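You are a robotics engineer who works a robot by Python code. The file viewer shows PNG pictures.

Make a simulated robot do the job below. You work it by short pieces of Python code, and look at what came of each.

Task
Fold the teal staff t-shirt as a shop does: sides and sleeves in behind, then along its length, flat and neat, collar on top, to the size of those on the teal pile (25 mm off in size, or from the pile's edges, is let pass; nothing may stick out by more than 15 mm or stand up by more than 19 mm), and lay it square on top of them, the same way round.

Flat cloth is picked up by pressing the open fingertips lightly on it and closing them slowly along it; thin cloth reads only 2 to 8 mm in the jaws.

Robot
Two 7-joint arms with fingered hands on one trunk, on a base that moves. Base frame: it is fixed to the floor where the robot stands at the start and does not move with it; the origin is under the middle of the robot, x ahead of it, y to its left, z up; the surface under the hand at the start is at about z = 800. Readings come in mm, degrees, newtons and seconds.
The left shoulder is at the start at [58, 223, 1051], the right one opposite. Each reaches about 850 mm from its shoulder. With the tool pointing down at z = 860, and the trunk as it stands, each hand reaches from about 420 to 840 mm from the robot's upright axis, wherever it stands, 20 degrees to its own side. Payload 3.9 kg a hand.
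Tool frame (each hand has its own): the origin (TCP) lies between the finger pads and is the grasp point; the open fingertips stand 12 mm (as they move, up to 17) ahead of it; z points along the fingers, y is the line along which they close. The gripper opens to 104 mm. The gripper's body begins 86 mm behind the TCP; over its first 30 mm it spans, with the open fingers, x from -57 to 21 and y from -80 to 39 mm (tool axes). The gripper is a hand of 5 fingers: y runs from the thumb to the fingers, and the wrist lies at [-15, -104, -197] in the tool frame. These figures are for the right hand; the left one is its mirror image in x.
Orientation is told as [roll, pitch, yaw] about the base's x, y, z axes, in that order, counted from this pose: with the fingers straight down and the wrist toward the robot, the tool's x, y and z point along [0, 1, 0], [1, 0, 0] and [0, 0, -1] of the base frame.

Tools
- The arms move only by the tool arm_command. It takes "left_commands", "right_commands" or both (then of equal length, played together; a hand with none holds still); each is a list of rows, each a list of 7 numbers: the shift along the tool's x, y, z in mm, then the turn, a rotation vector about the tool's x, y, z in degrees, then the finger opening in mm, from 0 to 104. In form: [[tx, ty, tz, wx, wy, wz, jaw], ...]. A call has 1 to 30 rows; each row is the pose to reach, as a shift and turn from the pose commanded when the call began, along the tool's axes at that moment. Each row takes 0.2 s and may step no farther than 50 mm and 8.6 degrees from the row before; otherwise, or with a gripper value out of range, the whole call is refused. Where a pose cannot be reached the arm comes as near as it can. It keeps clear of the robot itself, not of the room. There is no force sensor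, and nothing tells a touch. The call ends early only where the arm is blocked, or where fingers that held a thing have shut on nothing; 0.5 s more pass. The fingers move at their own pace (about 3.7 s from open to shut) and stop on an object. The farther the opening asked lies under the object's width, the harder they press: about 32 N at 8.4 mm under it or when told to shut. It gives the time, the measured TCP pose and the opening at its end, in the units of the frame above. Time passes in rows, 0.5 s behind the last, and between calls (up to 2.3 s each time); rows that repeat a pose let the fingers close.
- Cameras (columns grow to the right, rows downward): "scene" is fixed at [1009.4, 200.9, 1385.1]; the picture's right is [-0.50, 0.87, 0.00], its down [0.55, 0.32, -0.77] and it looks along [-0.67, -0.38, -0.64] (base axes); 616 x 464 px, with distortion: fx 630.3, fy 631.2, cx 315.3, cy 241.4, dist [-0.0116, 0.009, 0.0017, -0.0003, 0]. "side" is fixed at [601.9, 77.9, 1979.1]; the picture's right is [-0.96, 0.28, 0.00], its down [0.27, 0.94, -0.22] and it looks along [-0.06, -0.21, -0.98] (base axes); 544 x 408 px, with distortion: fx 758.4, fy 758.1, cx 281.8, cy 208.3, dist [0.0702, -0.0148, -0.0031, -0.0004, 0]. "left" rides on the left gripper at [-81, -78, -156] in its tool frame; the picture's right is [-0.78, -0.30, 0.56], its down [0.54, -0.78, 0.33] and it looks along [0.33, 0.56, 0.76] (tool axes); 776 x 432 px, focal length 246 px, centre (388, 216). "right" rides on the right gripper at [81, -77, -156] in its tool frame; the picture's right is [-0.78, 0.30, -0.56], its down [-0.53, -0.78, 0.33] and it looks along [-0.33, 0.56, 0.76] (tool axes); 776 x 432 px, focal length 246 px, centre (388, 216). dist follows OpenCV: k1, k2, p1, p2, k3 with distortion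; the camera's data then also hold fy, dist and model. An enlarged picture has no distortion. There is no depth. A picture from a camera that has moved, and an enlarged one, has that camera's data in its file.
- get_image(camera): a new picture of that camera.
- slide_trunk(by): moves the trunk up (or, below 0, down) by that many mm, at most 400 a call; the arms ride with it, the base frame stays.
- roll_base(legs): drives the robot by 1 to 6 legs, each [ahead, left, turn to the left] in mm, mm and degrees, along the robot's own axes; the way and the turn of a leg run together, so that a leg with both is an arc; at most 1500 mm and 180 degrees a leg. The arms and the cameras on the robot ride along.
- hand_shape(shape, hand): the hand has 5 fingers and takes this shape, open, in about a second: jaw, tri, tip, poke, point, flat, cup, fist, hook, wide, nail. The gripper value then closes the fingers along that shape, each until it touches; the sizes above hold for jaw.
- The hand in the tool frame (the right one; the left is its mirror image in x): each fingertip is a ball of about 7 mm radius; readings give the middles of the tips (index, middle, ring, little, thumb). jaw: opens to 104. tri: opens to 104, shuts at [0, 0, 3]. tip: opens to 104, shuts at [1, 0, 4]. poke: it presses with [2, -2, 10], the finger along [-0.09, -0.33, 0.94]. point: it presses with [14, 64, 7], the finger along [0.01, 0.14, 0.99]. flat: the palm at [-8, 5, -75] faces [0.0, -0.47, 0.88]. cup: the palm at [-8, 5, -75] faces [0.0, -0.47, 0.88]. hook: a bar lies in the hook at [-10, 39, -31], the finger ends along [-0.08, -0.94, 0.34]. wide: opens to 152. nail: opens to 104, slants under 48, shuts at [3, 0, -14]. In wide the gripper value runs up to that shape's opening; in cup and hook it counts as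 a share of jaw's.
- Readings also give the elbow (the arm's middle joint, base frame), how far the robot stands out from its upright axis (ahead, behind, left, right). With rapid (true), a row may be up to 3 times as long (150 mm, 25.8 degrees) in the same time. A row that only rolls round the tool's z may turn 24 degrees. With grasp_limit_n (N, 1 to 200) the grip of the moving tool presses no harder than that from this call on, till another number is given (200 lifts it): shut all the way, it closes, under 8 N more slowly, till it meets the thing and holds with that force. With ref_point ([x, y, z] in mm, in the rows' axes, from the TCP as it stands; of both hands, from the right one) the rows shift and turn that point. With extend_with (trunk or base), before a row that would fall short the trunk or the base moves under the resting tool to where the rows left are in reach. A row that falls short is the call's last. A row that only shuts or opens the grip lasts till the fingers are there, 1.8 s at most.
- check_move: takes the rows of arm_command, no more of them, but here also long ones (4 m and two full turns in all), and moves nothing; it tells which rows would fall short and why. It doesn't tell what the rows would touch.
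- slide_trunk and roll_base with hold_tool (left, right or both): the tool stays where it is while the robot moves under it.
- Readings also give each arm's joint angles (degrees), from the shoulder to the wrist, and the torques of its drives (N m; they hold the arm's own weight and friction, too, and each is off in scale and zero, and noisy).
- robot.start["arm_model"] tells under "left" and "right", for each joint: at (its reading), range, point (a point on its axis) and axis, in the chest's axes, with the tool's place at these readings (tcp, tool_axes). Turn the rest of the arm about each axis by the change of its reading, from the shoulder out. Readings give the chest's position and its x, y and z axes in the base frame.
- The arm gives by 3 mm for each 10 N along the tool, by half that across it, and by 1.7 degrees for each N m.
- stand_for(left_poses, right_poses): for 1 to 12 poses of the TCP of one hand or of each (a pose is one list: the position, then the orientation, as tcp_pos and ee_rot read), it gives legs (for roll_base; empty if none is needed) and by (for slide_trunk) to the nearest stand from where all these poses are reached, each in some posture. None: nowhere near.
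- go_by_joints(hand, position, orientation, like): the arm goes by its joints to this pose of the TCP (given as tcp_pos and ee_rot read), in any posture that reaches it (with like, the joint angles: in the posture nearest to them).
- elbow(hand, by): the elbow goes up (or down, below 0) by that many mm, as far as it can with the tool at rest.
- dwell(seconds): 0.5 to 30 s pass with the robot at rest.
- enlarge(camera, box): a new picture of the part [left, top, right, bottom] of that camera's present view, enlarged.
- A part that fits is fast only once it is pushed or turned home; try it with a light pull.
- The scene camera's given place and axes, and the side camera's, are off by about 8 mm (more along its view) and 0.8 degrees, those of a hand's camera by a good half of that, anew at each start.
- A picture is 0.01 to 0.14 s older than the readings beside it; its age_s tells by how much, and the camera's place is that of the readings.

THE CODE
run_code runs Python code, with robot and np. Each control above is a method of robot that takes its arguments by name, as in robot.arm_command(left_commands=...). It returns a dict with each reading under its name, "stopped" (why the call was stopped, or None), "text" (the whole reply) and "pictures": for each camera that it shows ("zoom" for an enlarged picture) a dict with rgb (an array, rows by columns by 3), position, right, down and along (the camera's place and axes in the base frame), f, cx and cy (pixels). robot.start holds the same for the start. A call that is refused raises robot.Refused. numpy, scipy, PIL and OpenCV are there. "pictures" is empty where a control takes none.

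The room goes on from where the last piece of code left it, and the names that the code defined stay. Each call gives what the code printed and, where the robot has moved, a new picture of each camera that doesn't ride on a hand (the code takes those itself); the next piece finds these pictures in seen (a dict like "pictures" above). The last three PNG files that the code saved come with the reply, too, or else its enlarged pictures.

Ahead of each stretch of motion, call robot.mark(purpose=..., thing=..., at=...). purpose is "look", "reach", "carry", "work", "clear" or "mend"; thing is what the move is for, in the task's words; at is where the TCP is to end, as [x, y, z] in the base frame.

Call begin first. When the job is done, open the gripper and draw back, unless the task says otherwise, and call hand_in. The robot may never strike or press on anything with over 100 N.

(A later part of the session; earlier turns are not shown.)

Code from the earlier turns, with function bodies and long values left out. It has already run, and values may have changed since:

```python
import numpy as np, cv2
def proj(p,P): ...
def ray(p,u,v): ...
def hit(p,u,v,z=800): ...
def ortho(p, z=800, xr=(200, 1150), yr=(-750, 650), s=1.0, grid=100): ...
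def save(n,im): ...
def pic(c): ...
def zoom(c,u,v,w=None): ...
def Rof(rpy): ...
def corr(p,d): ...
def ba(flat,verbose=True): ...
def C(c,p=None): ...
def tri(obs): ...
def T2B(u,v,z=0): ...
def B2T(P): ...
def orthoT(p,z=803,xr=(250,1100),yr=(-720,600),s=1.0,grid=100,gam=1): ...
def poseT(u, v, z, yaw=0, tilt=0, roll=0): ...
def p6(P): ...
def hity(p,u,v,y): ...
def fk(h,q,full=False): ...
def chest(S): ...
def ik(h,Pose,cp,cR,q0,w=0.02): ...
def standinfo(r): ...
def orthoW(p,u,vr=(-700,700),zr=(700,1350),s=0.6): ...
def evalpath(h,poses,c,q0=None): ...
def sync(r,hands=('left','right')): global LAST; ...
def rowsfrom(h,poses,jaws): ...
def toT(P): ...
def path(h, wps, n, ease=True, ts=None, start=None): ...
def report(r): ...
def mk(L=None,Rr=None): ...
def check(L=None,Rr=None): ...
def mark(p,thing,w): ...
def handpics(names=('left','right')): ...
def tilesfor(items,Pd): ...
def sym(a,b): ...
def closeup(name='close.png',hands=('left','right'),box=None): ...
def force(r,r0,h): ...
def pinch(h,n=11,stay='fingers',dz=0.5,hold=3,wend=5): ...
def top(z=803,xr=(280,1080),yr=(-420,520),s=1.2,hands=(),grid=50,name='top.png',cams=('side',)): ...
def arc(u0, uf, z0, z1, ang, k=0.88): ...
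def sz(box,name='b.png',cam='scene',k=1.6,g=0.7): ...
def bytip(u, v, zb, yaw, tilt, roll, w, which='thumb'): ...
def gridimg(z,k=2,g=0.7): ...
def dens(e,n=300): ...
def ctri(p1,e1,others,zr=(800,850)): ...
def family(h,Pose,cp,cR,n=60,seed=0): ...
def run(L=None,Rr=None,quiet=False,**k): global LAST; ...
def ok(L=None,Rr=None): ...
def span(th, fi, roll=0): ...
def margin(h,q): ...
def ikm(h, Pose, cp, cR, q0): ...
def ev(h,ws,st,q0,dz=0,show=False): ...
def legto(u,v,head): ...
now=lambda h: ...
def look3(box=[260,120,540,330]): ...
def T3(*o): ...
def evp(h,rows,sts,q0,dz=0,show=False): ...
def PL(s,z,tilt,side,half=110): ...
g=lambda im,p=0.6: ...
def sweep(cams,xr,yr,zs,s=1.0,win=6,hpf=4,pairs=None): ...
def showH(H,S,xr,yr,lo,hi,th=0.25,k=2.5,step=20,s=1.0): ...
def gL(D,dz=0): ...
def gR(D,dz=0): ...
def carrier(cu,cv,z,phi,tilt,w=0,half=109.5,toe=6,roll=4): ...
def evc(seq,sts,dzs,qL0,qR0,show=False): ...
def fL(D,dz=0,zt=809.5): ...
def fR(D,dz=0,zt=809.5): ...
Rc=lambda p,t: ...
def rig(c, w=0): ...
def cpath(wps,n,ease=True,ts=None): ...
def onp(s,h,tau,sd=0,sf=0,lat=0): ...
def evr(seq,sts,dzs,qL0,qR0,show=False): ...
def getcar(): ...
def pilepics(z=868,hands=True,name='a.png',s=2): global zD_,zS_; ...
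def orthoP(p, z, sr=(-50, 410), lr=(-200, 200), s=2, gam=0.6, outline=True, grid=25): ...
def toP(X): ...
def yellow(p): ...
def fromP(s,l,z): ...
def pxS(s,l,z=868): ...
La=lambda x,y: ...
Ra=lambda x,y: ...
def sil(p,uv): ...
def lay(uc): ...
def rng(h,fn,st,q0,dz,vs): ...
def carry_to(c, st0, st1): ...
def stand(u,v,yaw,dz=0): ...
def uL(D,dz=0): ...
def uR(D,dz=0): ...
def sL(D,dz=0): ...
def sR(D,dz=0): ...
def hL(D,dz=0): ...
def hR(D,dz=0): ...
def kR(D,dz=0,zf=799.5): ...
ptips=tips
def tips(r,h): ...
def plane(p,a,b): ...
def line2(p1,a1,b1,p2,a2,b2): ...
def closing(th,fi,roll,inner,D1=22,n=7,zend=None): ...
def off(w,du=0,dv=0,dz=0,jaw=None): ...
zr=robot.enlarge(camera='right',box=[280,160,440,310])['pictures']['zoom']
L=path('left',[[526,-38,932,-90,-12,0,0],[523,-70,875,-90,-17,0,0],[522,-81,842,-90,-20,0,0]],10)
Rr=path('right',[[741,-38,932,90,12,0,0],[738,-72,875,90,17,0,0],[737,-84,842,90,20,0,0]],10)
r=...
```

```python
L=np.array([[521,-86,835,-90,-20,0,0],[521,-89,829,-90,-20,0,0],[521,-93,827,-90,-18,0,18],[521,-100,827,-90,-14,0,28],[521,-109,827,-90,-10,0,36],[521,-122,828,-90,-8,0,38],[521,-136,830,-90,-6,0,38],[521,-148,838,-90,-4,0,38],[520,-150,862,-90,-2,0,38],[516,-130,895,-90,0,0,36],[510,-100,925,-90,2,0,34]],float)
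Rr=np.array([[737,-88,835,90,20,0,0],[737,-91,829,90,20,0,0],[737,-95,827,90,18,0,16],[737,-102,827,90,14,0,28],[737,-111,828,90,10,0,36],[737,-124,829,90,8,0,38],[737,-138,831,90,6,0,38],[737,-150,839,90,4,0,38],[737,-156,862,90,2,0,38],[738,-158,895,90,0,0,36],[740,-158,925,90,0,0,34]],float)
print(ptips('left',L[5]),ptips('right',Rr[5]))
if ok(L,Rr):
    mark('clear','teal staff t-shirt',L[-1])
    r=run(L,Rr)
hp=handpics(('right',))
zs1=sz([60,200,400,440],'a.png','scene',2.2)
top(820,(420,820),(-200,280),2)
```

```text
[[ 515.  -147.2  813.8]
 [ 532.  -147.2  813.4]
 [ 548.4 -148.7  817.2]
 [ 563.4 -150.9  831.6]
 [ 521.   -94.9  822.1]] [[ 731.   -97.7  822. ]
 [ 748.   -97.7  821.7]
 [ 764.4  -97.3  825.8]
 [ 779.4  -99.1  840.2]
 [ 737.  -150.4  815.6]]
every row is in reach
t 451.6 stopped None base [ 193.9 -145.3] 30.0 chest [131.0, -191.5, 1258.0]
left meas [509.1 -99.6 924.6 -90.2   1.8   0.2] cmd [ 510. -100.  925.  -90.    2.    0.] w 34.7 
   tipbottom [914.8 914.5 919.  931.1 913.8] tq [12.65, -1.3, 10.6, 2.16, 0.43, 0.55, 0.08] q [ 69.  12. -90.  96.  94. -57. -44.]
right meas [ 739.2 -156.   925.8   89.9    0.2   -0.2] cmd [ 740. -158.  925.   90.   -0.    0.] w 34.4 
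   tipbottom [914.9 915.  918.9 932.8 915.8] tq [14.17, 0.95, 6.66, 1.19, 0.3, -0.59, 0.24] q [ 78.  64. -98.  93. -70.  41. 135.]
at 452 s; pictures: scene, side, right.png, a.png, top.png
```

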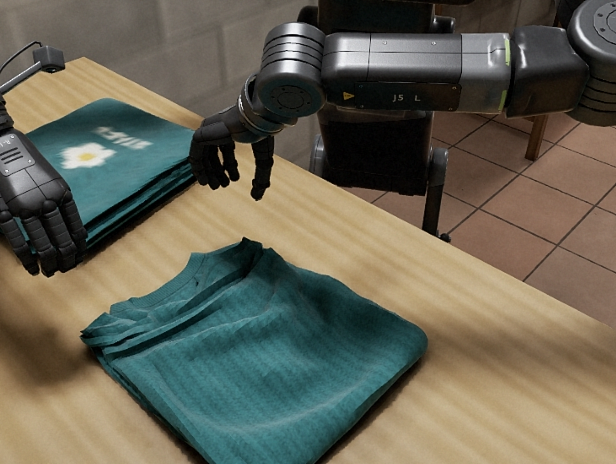

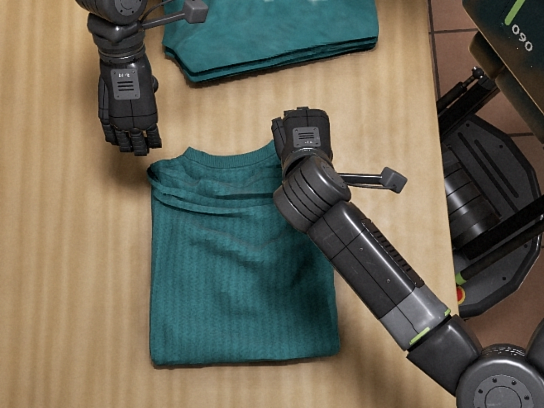

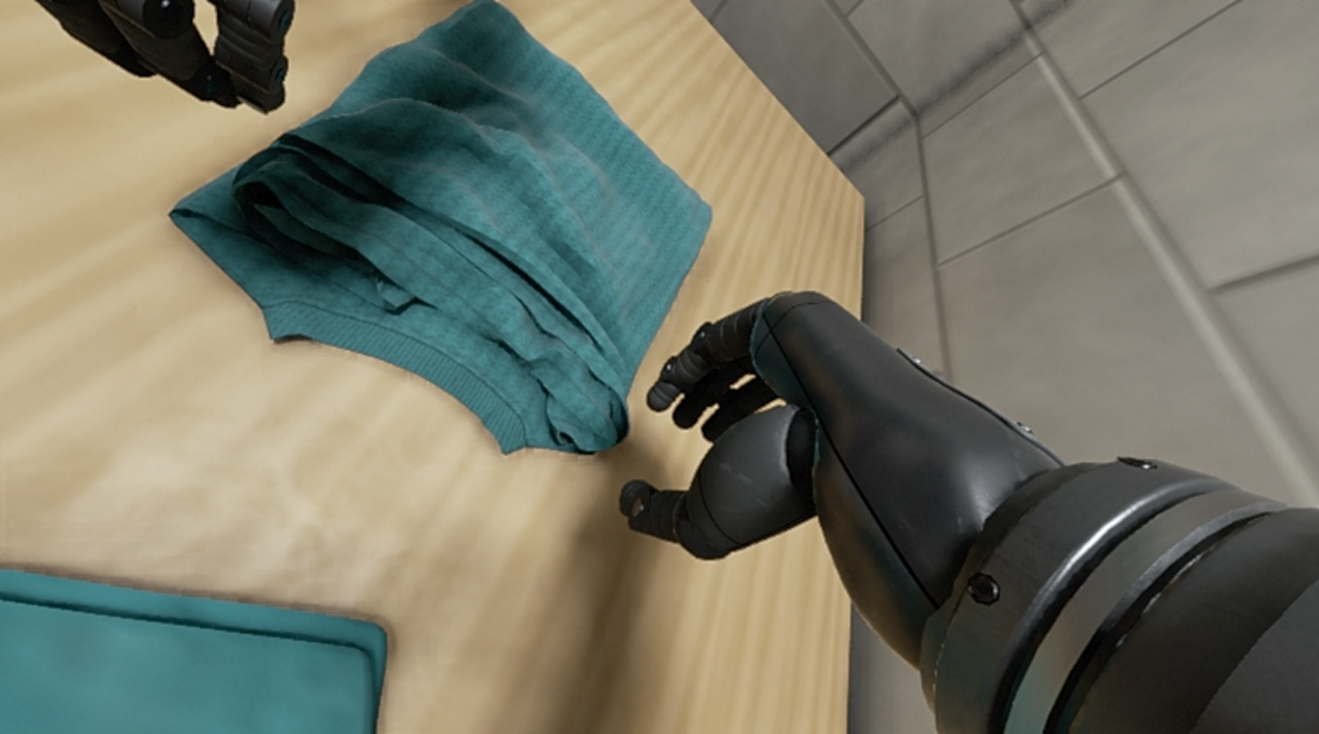

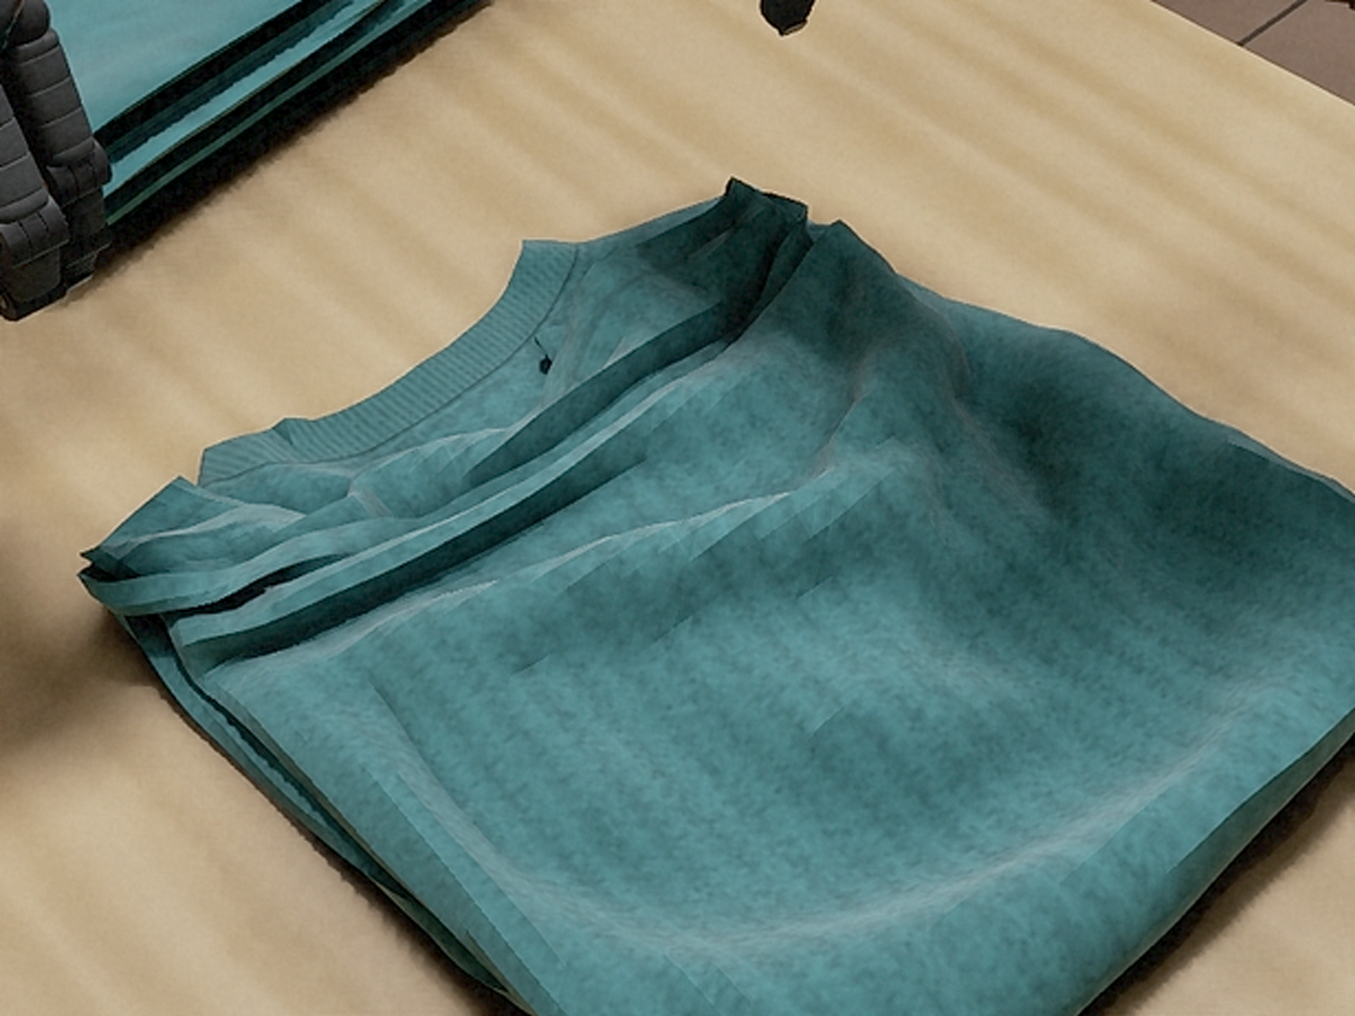

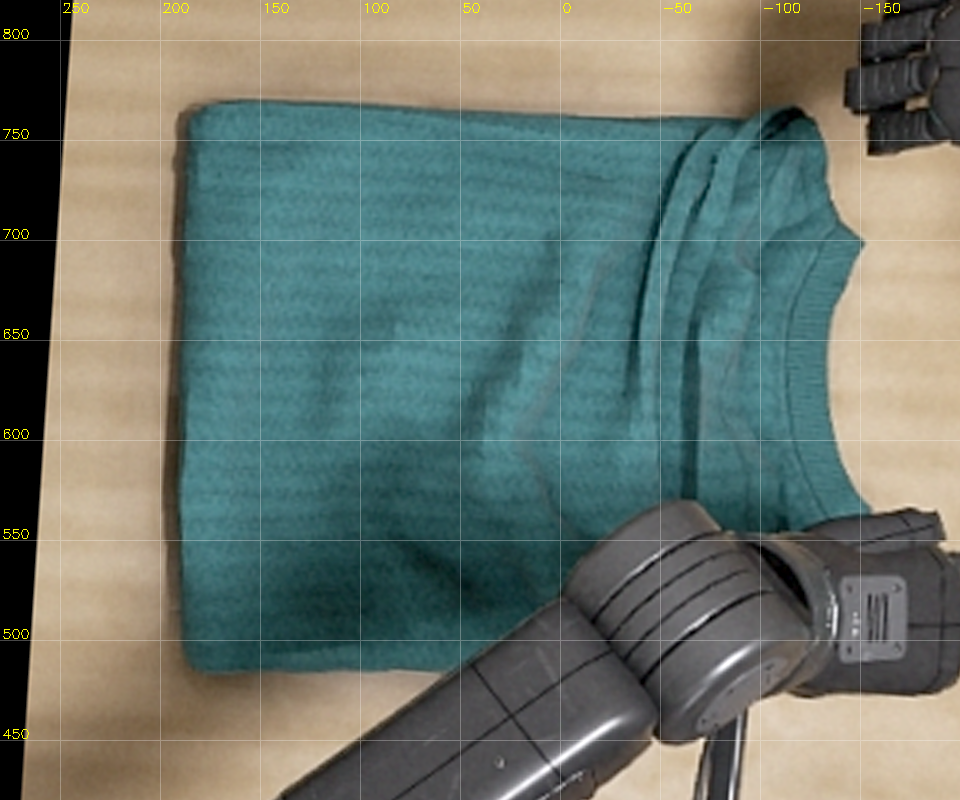

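```python
zr=robot.enlarge(camera='right',box=[90,30,400,290])['pictures']['zoom']
zr2=robot.enlarge(camera='right',box=[90,60,280,200])['pictures']['zoom']
zr3=robot.enlarge(camera='right',box=[230,140,400,285])['pictures']['zoom']
save('a.png',cv2.resize(g(zr2['rgb'],0.55),None,fx=1.8,fy=1.8,interpolation=cv2.INTER_CUBIC))
save('b.png',cv2.resize(g(zr3['rgb'],0.55),None,fx=1.8,fy=1.8,interpolation=cv2.INTER_CUBIC))
zl=robot.enlarge(camera='left',box=[260,200,520,432])['pictures']['zoom']
save('c.png',cv2.resize(g(zl['rgb'],0.55),None,fx=1.8,fy=1.8,interpolation=cv2.INTER_CUBIC))
```

```text
at 452 s; pictures: a.png, b.png, c.png
```

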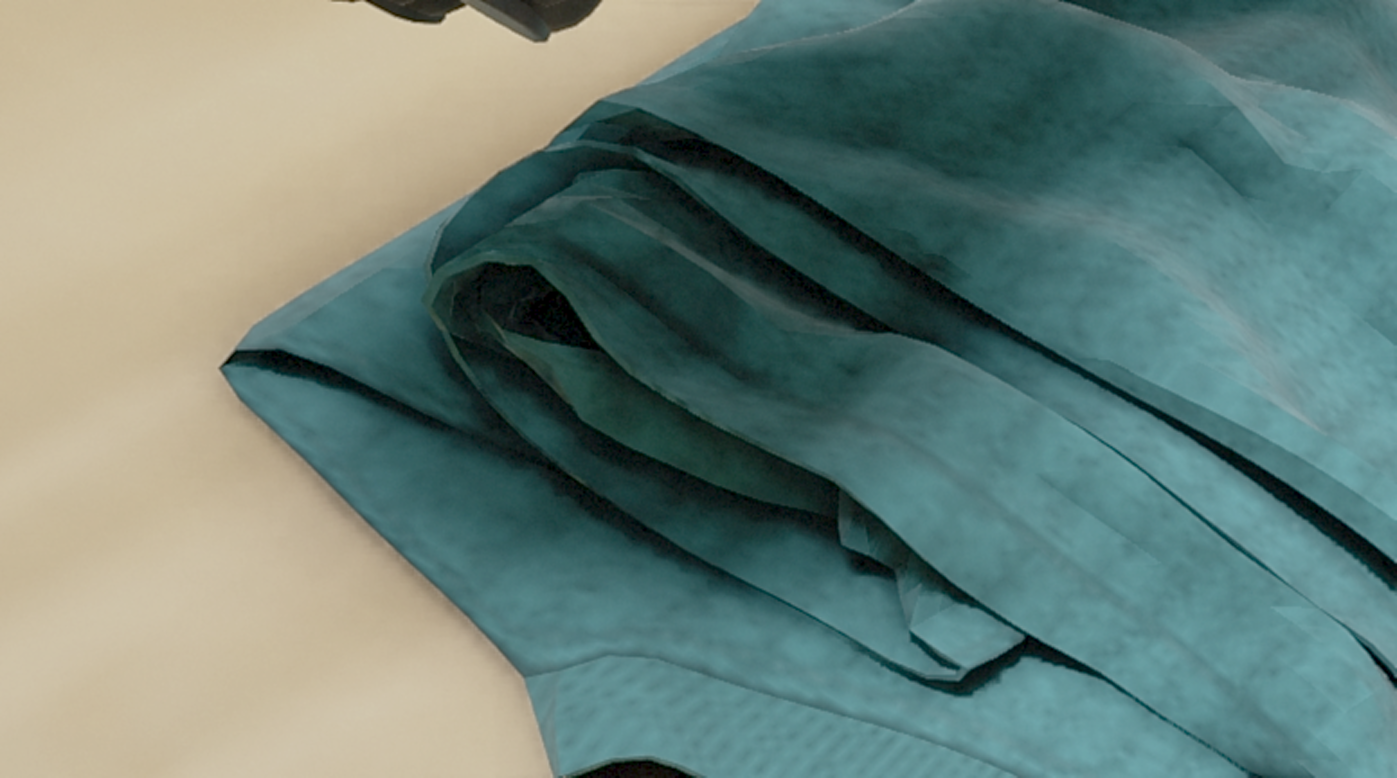

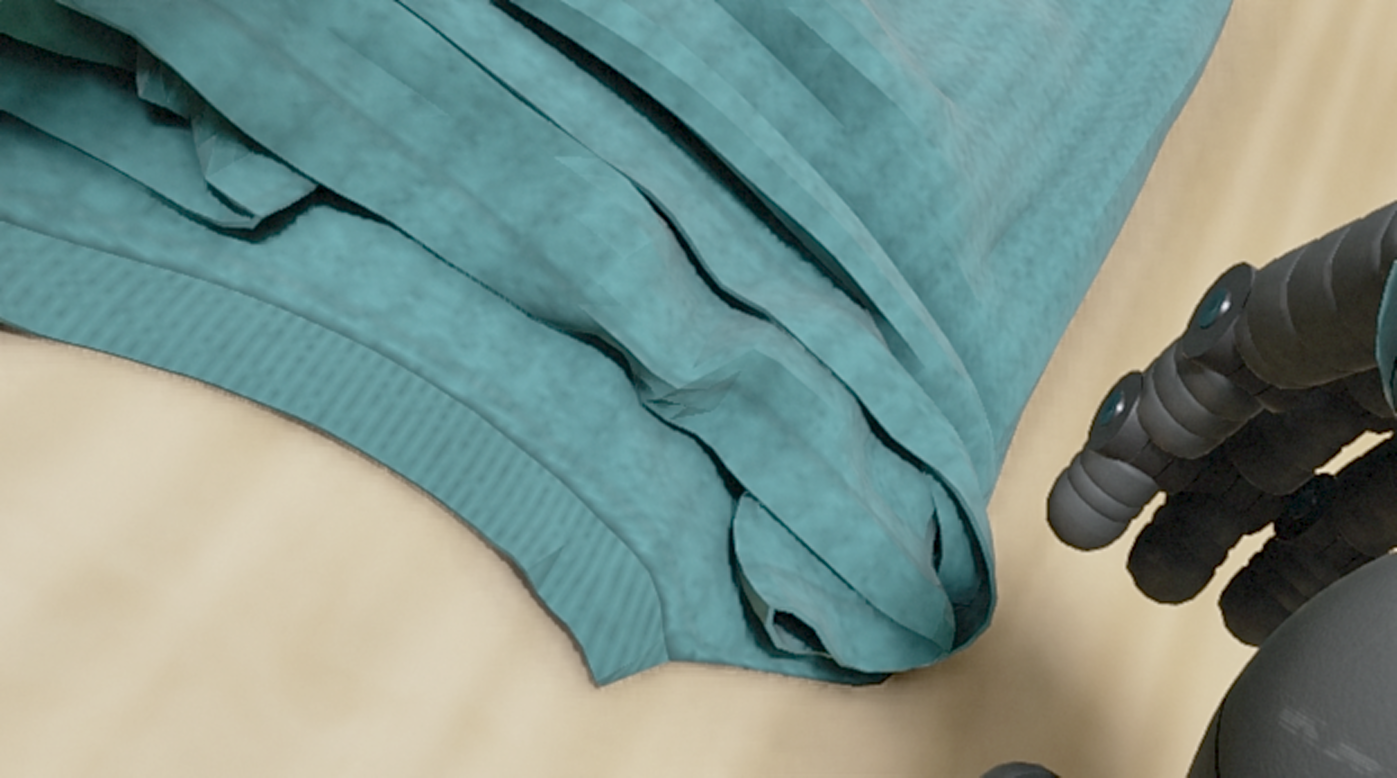

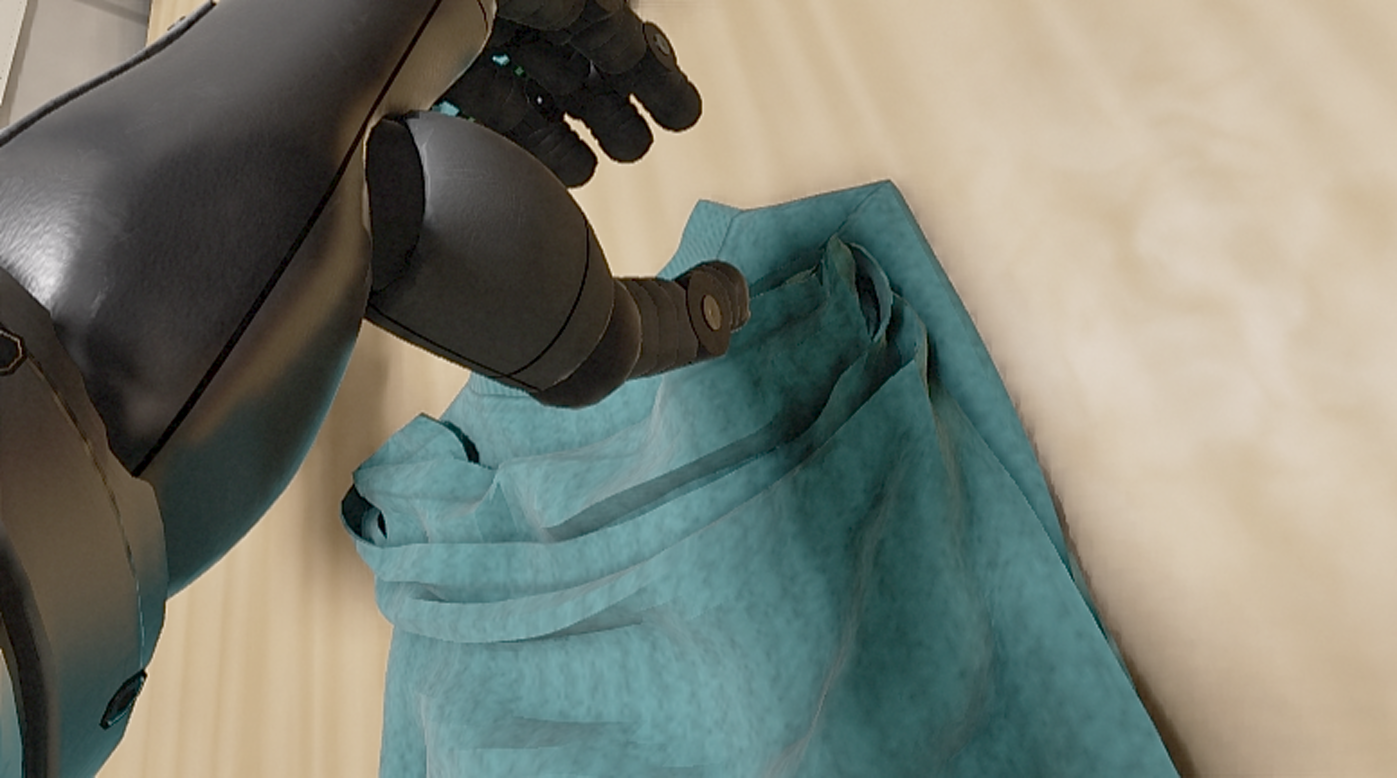

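```python
zsd=robot.enlarge(camera='side',box=[130,130,350,380])['pictures']['zoom']
Zr,Zr2,Zr3,Zl,A,B=C('right',zr),C('right',zr2),C('right',zr3),C('left',zl),C('scene',zs1),C('side',zsd)
xr,yr=(480,780),(-150,200)
H,Sx=sweep([Zr,Zl,A,B],xr,yr,list(range(800,865)),s=1.0,win=5)
save('h.png',showH(H,Sx,xr,yr,800,860,0.2,3.4,14,1.0))
save('o.png',np.hstack([orthoT(p,822,(480,780),(-150,30),3,20,0.6) for p in (Zr,Zl,B)]))
```

```text
at 452 s; pictures: h.png, o.png
```

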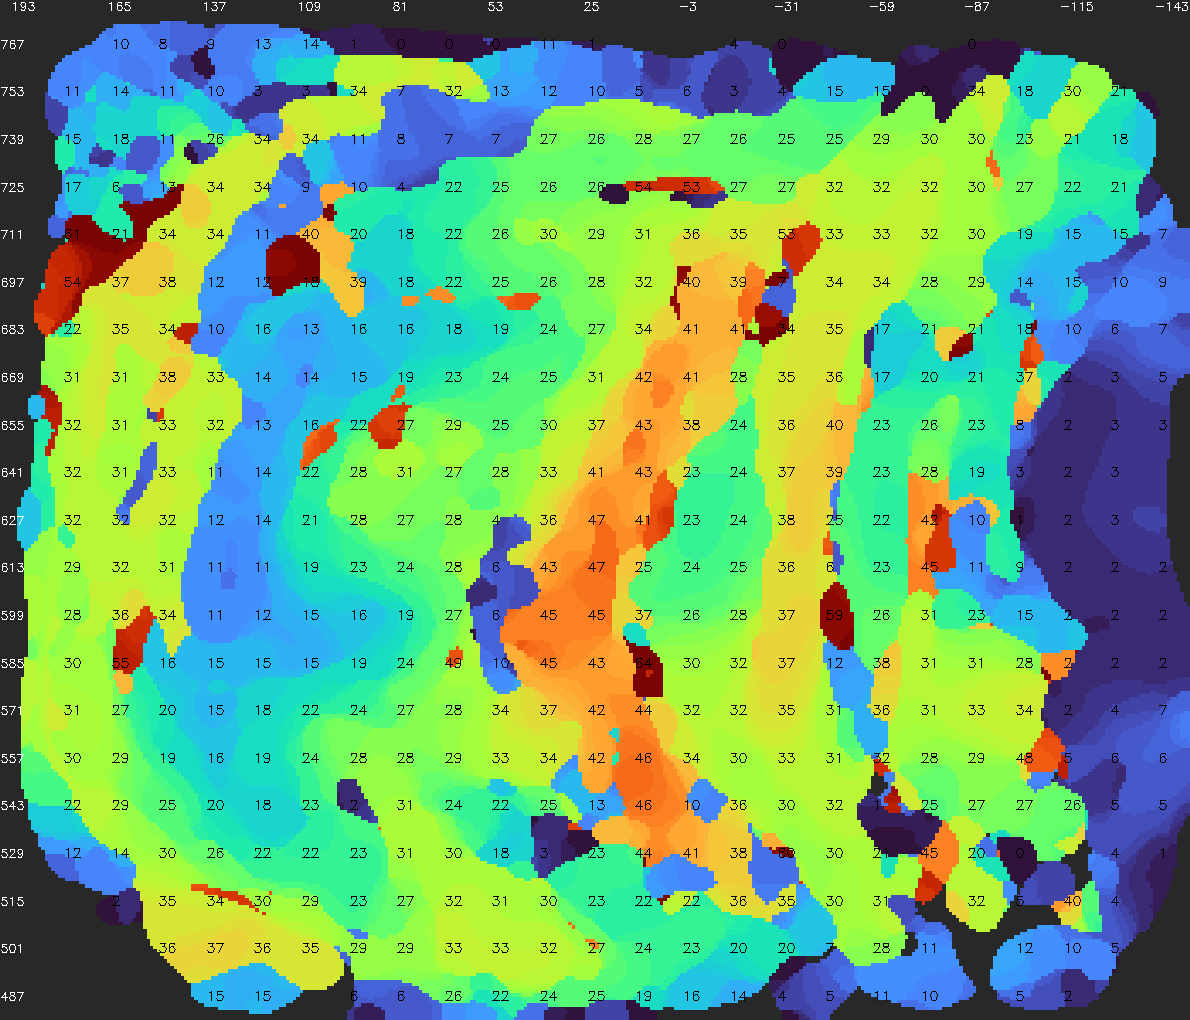

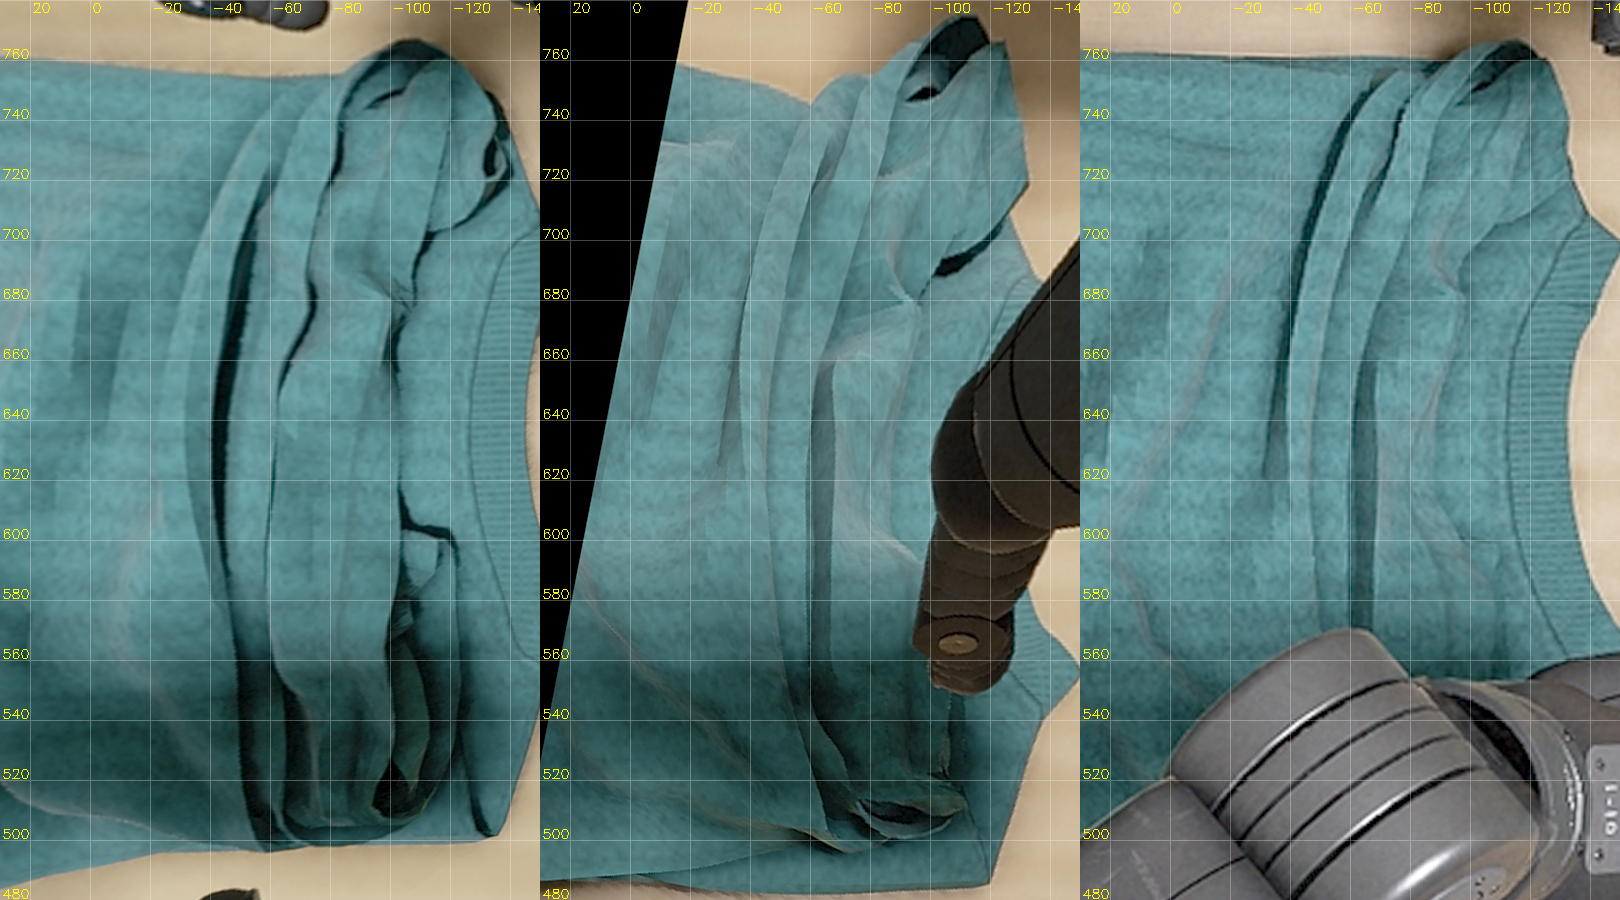

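```python
def byf(u,v,zb,yaw,tilt,roll,w): return bytip(u,v,zb,yaw,tilt,roll,w,'fingers')
sL=[byf(u,v,z,-90,-18,ro,4) for u,v,z,ro in[(526,-58,838,0),(525,-58,822,0),(525,-59,814,-3),(524,-66,813.5,-3),(522,-75,813,-3),(520,-85,812.5,-3),(518,-95,812.5,-3),(516,-103,812,-3),(515,-108,812,-3),(515,-109,824,-3),(514,-104,850,0),(512,-90,885,0)]]
sR=[byf(u,v,z,82,-18,ro,4) for u,v,z,ro in[(697,-66,838,0),(697,-66,822,0),(697,-67,813,3),(698,-73,812.5,3),(699,-81,812,3),(701,-90,811.5,3),(703,-99,811,3),(704,-106,811,3),(705,-110,811,3),(705,-112,824,3),(708,-122,850,0),(715,-140,885,0)]]
print(ptips('left',sL[2]),ptips('right',sR[2]))
L=np.vstack([path('left',[sL[0]],5),sL[1:]]);Rr=np.vstack([path('right',[sR[0]],5),sR[1:]])
print(np.abs(np.diff(L,axis=0)).max(0).round(1),np.abs(np.diff(Rr,axis=0)).max(0).round(1))
if ok(L,Rr):
    mark('work','teal staff t-shirt',sL[8])
    r=run(L,Rr)
zs1=sz([60,200,400,440],'a.png','scene',2.2)
hp=handpics(('right',))
top(820,(420,820),(-200,280),2)
```

```text
[[519.  -58.6 814.5]
 [536.  -58.3 813.6]
 [552.2 -60.3 816.3]
 [567.8 -65.5 826.6]
 [525.1 -40.8 821. ]] [[691.  -66.5 813.5]
 [707.8 -69.2 812.6]
 [724.1 -69.5 815.3]
 [740.3 -66.5 825.6]
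 [694.5 -85.1 820. ]]
[ 4.  14.  35.   0.   5.   3.   7.4] [10.9 20.9 35.   2.   4.5  3.   7.4]
every row is in reach
t 456.3 stopped None base [ 193.9 -145.3] 30.0 chest [131.1, -191.2, 1256.9]
left meas [511.8 -82.7 898.8 -89.9 -18.1   0.1] cmd [512.  -82.2 898.7 -90.  -18.    0. ] w 3.1 
   tipbottom [884.7 885.  889.2 900.2 891.1] tq [11.64, -2.68, 10.08, 1.1, 0.22, 0.3, 0.07] q [ 72.   3. -96.  93.  82. -68. -31.]
right meas [ 713.4 -146.6  898.7   81.8  -18.     0.1] cmd [ 713.9 -147.7  898.7   82.   -18.     0. ] w 4.9 
   tipbottom [886.3 885.3 888.5 899.2 891.7] tq [13.76, 3.62, 6.44, 2.75, 0.08, -0.59, 0.21] q [  61.   54.  -74.   95. -103.   65.  167.]
at 456 s; pictures: scene, side, a.png, right.png, top.png
```

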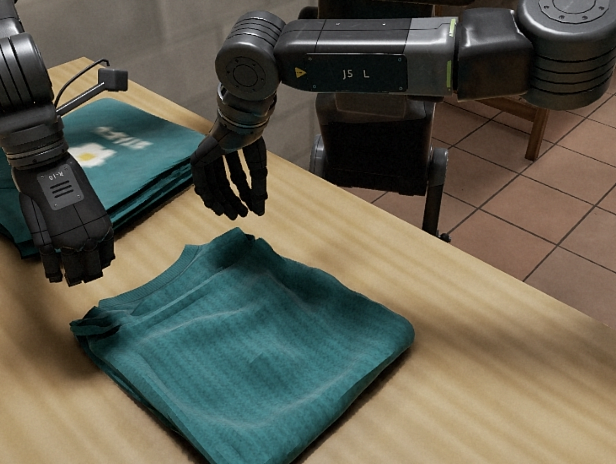

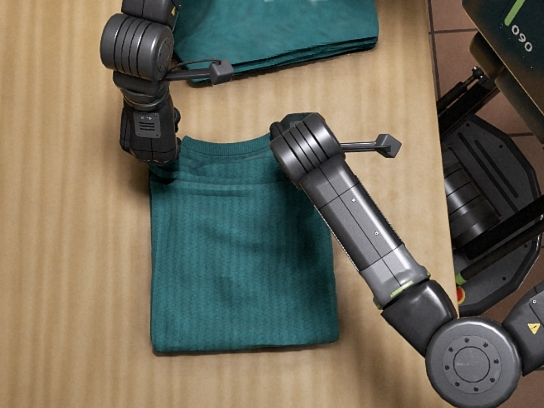

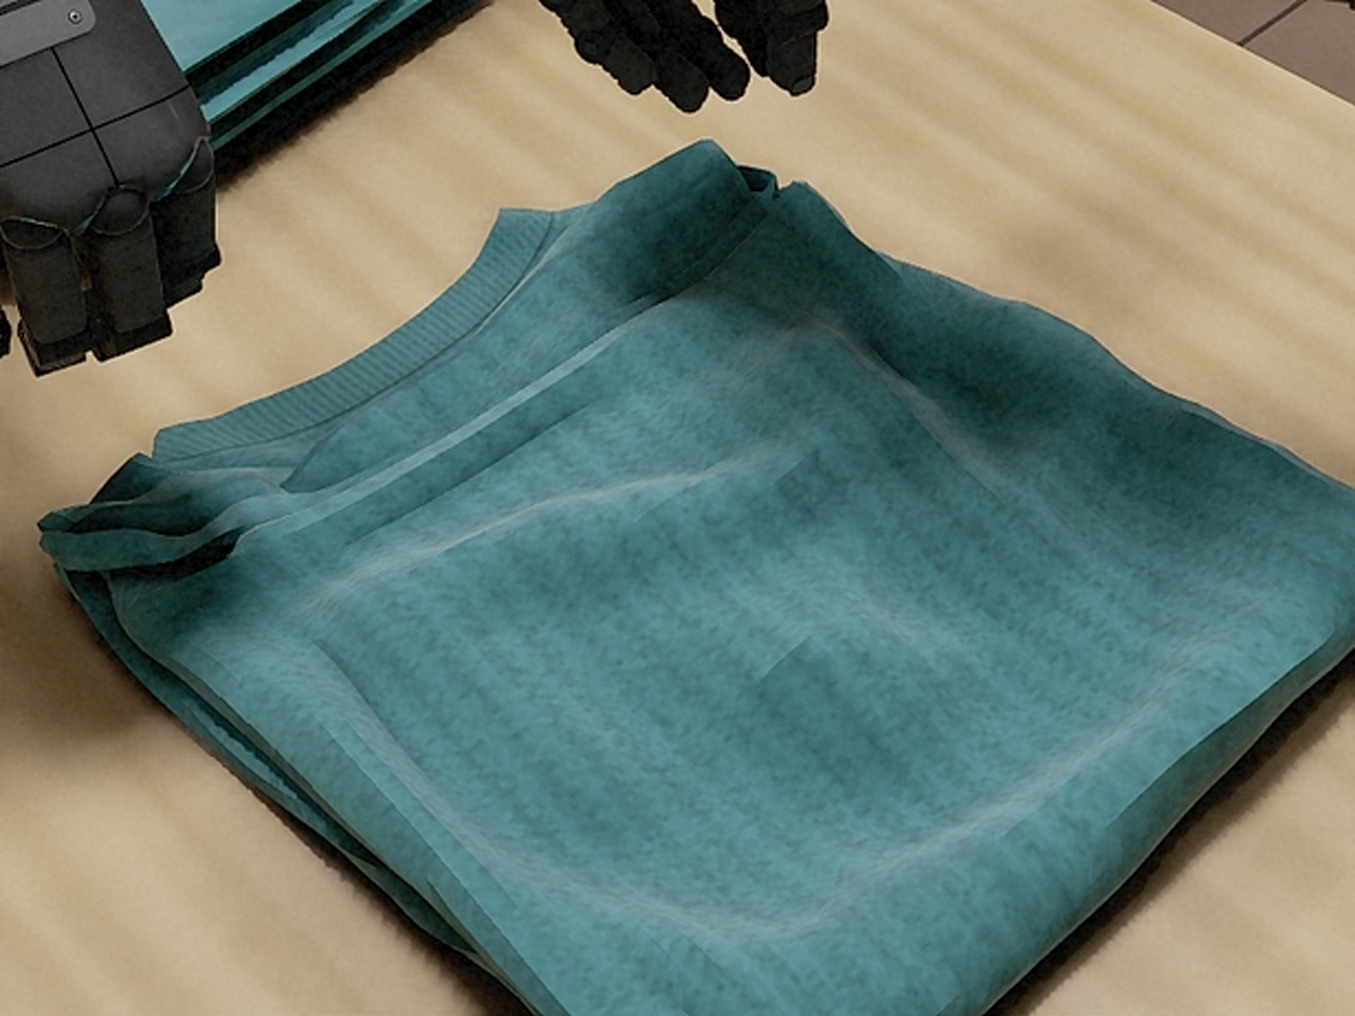

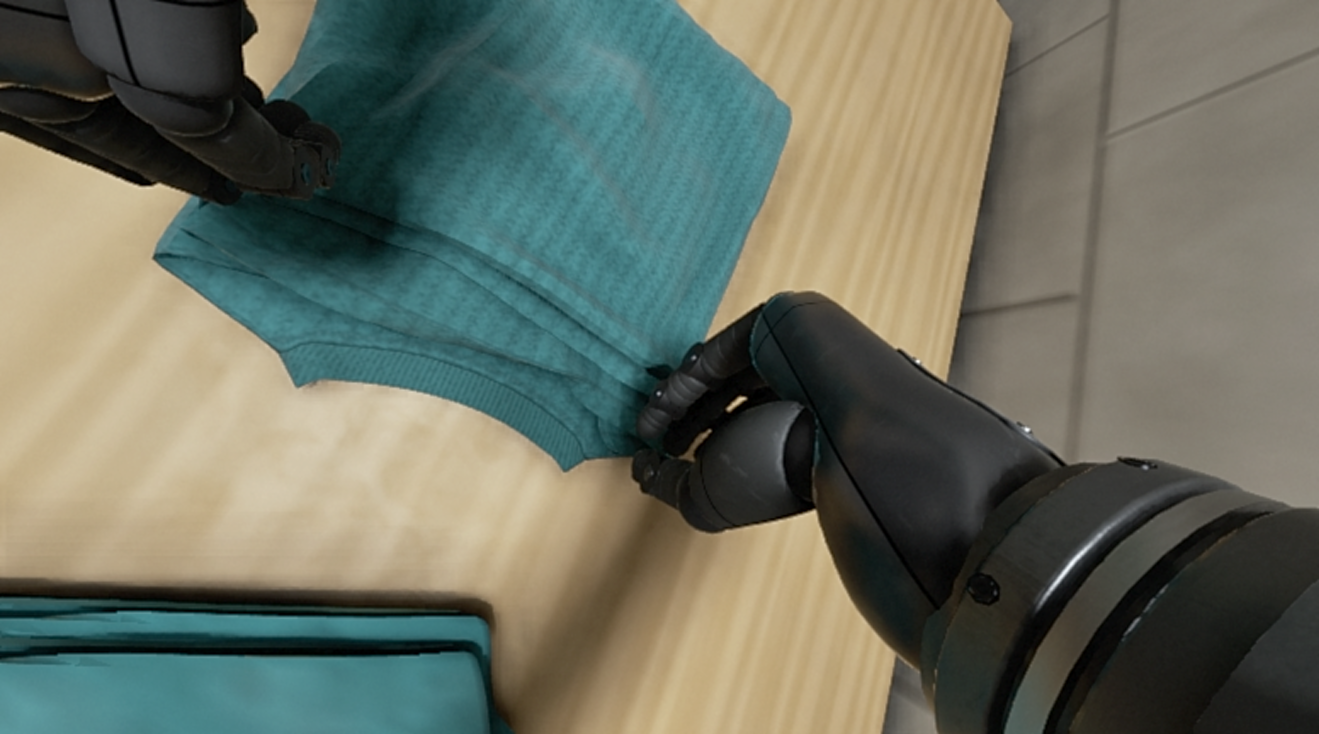

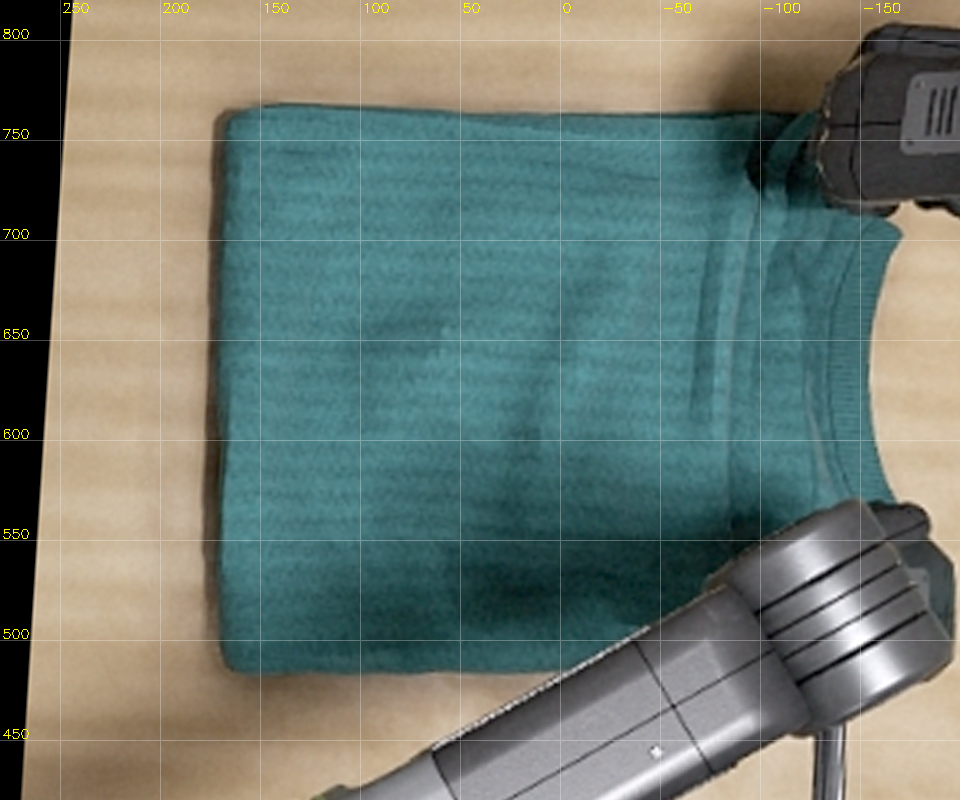

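```python
zr=robot.enlarge(camera='right',box=[80,20,480,300])['pictures']['zoom']
zr2=robot.enlarge(camera='right',box=[80,90,260,240])['pictures']['zoom']
zr3=robot.enlarge(camera='right',box=[240,140,420,290])['pictures']['zoom']
zl=robot.enlarge(camera='left',box=[260,200,520,432])['pictures']['zoom']
zsd=robot.enlarge(camera='side',box=[130,120,350,370])['pictures']['zoom']
save('a.png',np.vstack([cv2.resize(g(z['rgb'],0.55),None,fx=1.5,fy=1.5,interpolation=cv2.INTER_CUBIC) for z in(zr2,zr3)]))
save('c.png',cv2.resize(g(zl['rgb'],0.55),None,fx=1.8,fy=1.8,interpolation=cv2.INTER_CUBIC))
Zr,Zr2,Zr3,Zl,A,B=C('right',zr),C('right',zr2),C('right',zr3),C('left',zl),C('scene',zs1),C('side',zsd)
xr,yr=(480,780),(-170,180)
H,Sx=sweep([Zr,Zl,A,B],xr,yr,list(range(800,865)),s=1.0,win=5)
save('h.png',showH(H,Sx,xr,yr,800,860,0.2,3.4,14,1.0))
```

```text
at 456 s; pictures: a.png, c.png, h.png
```

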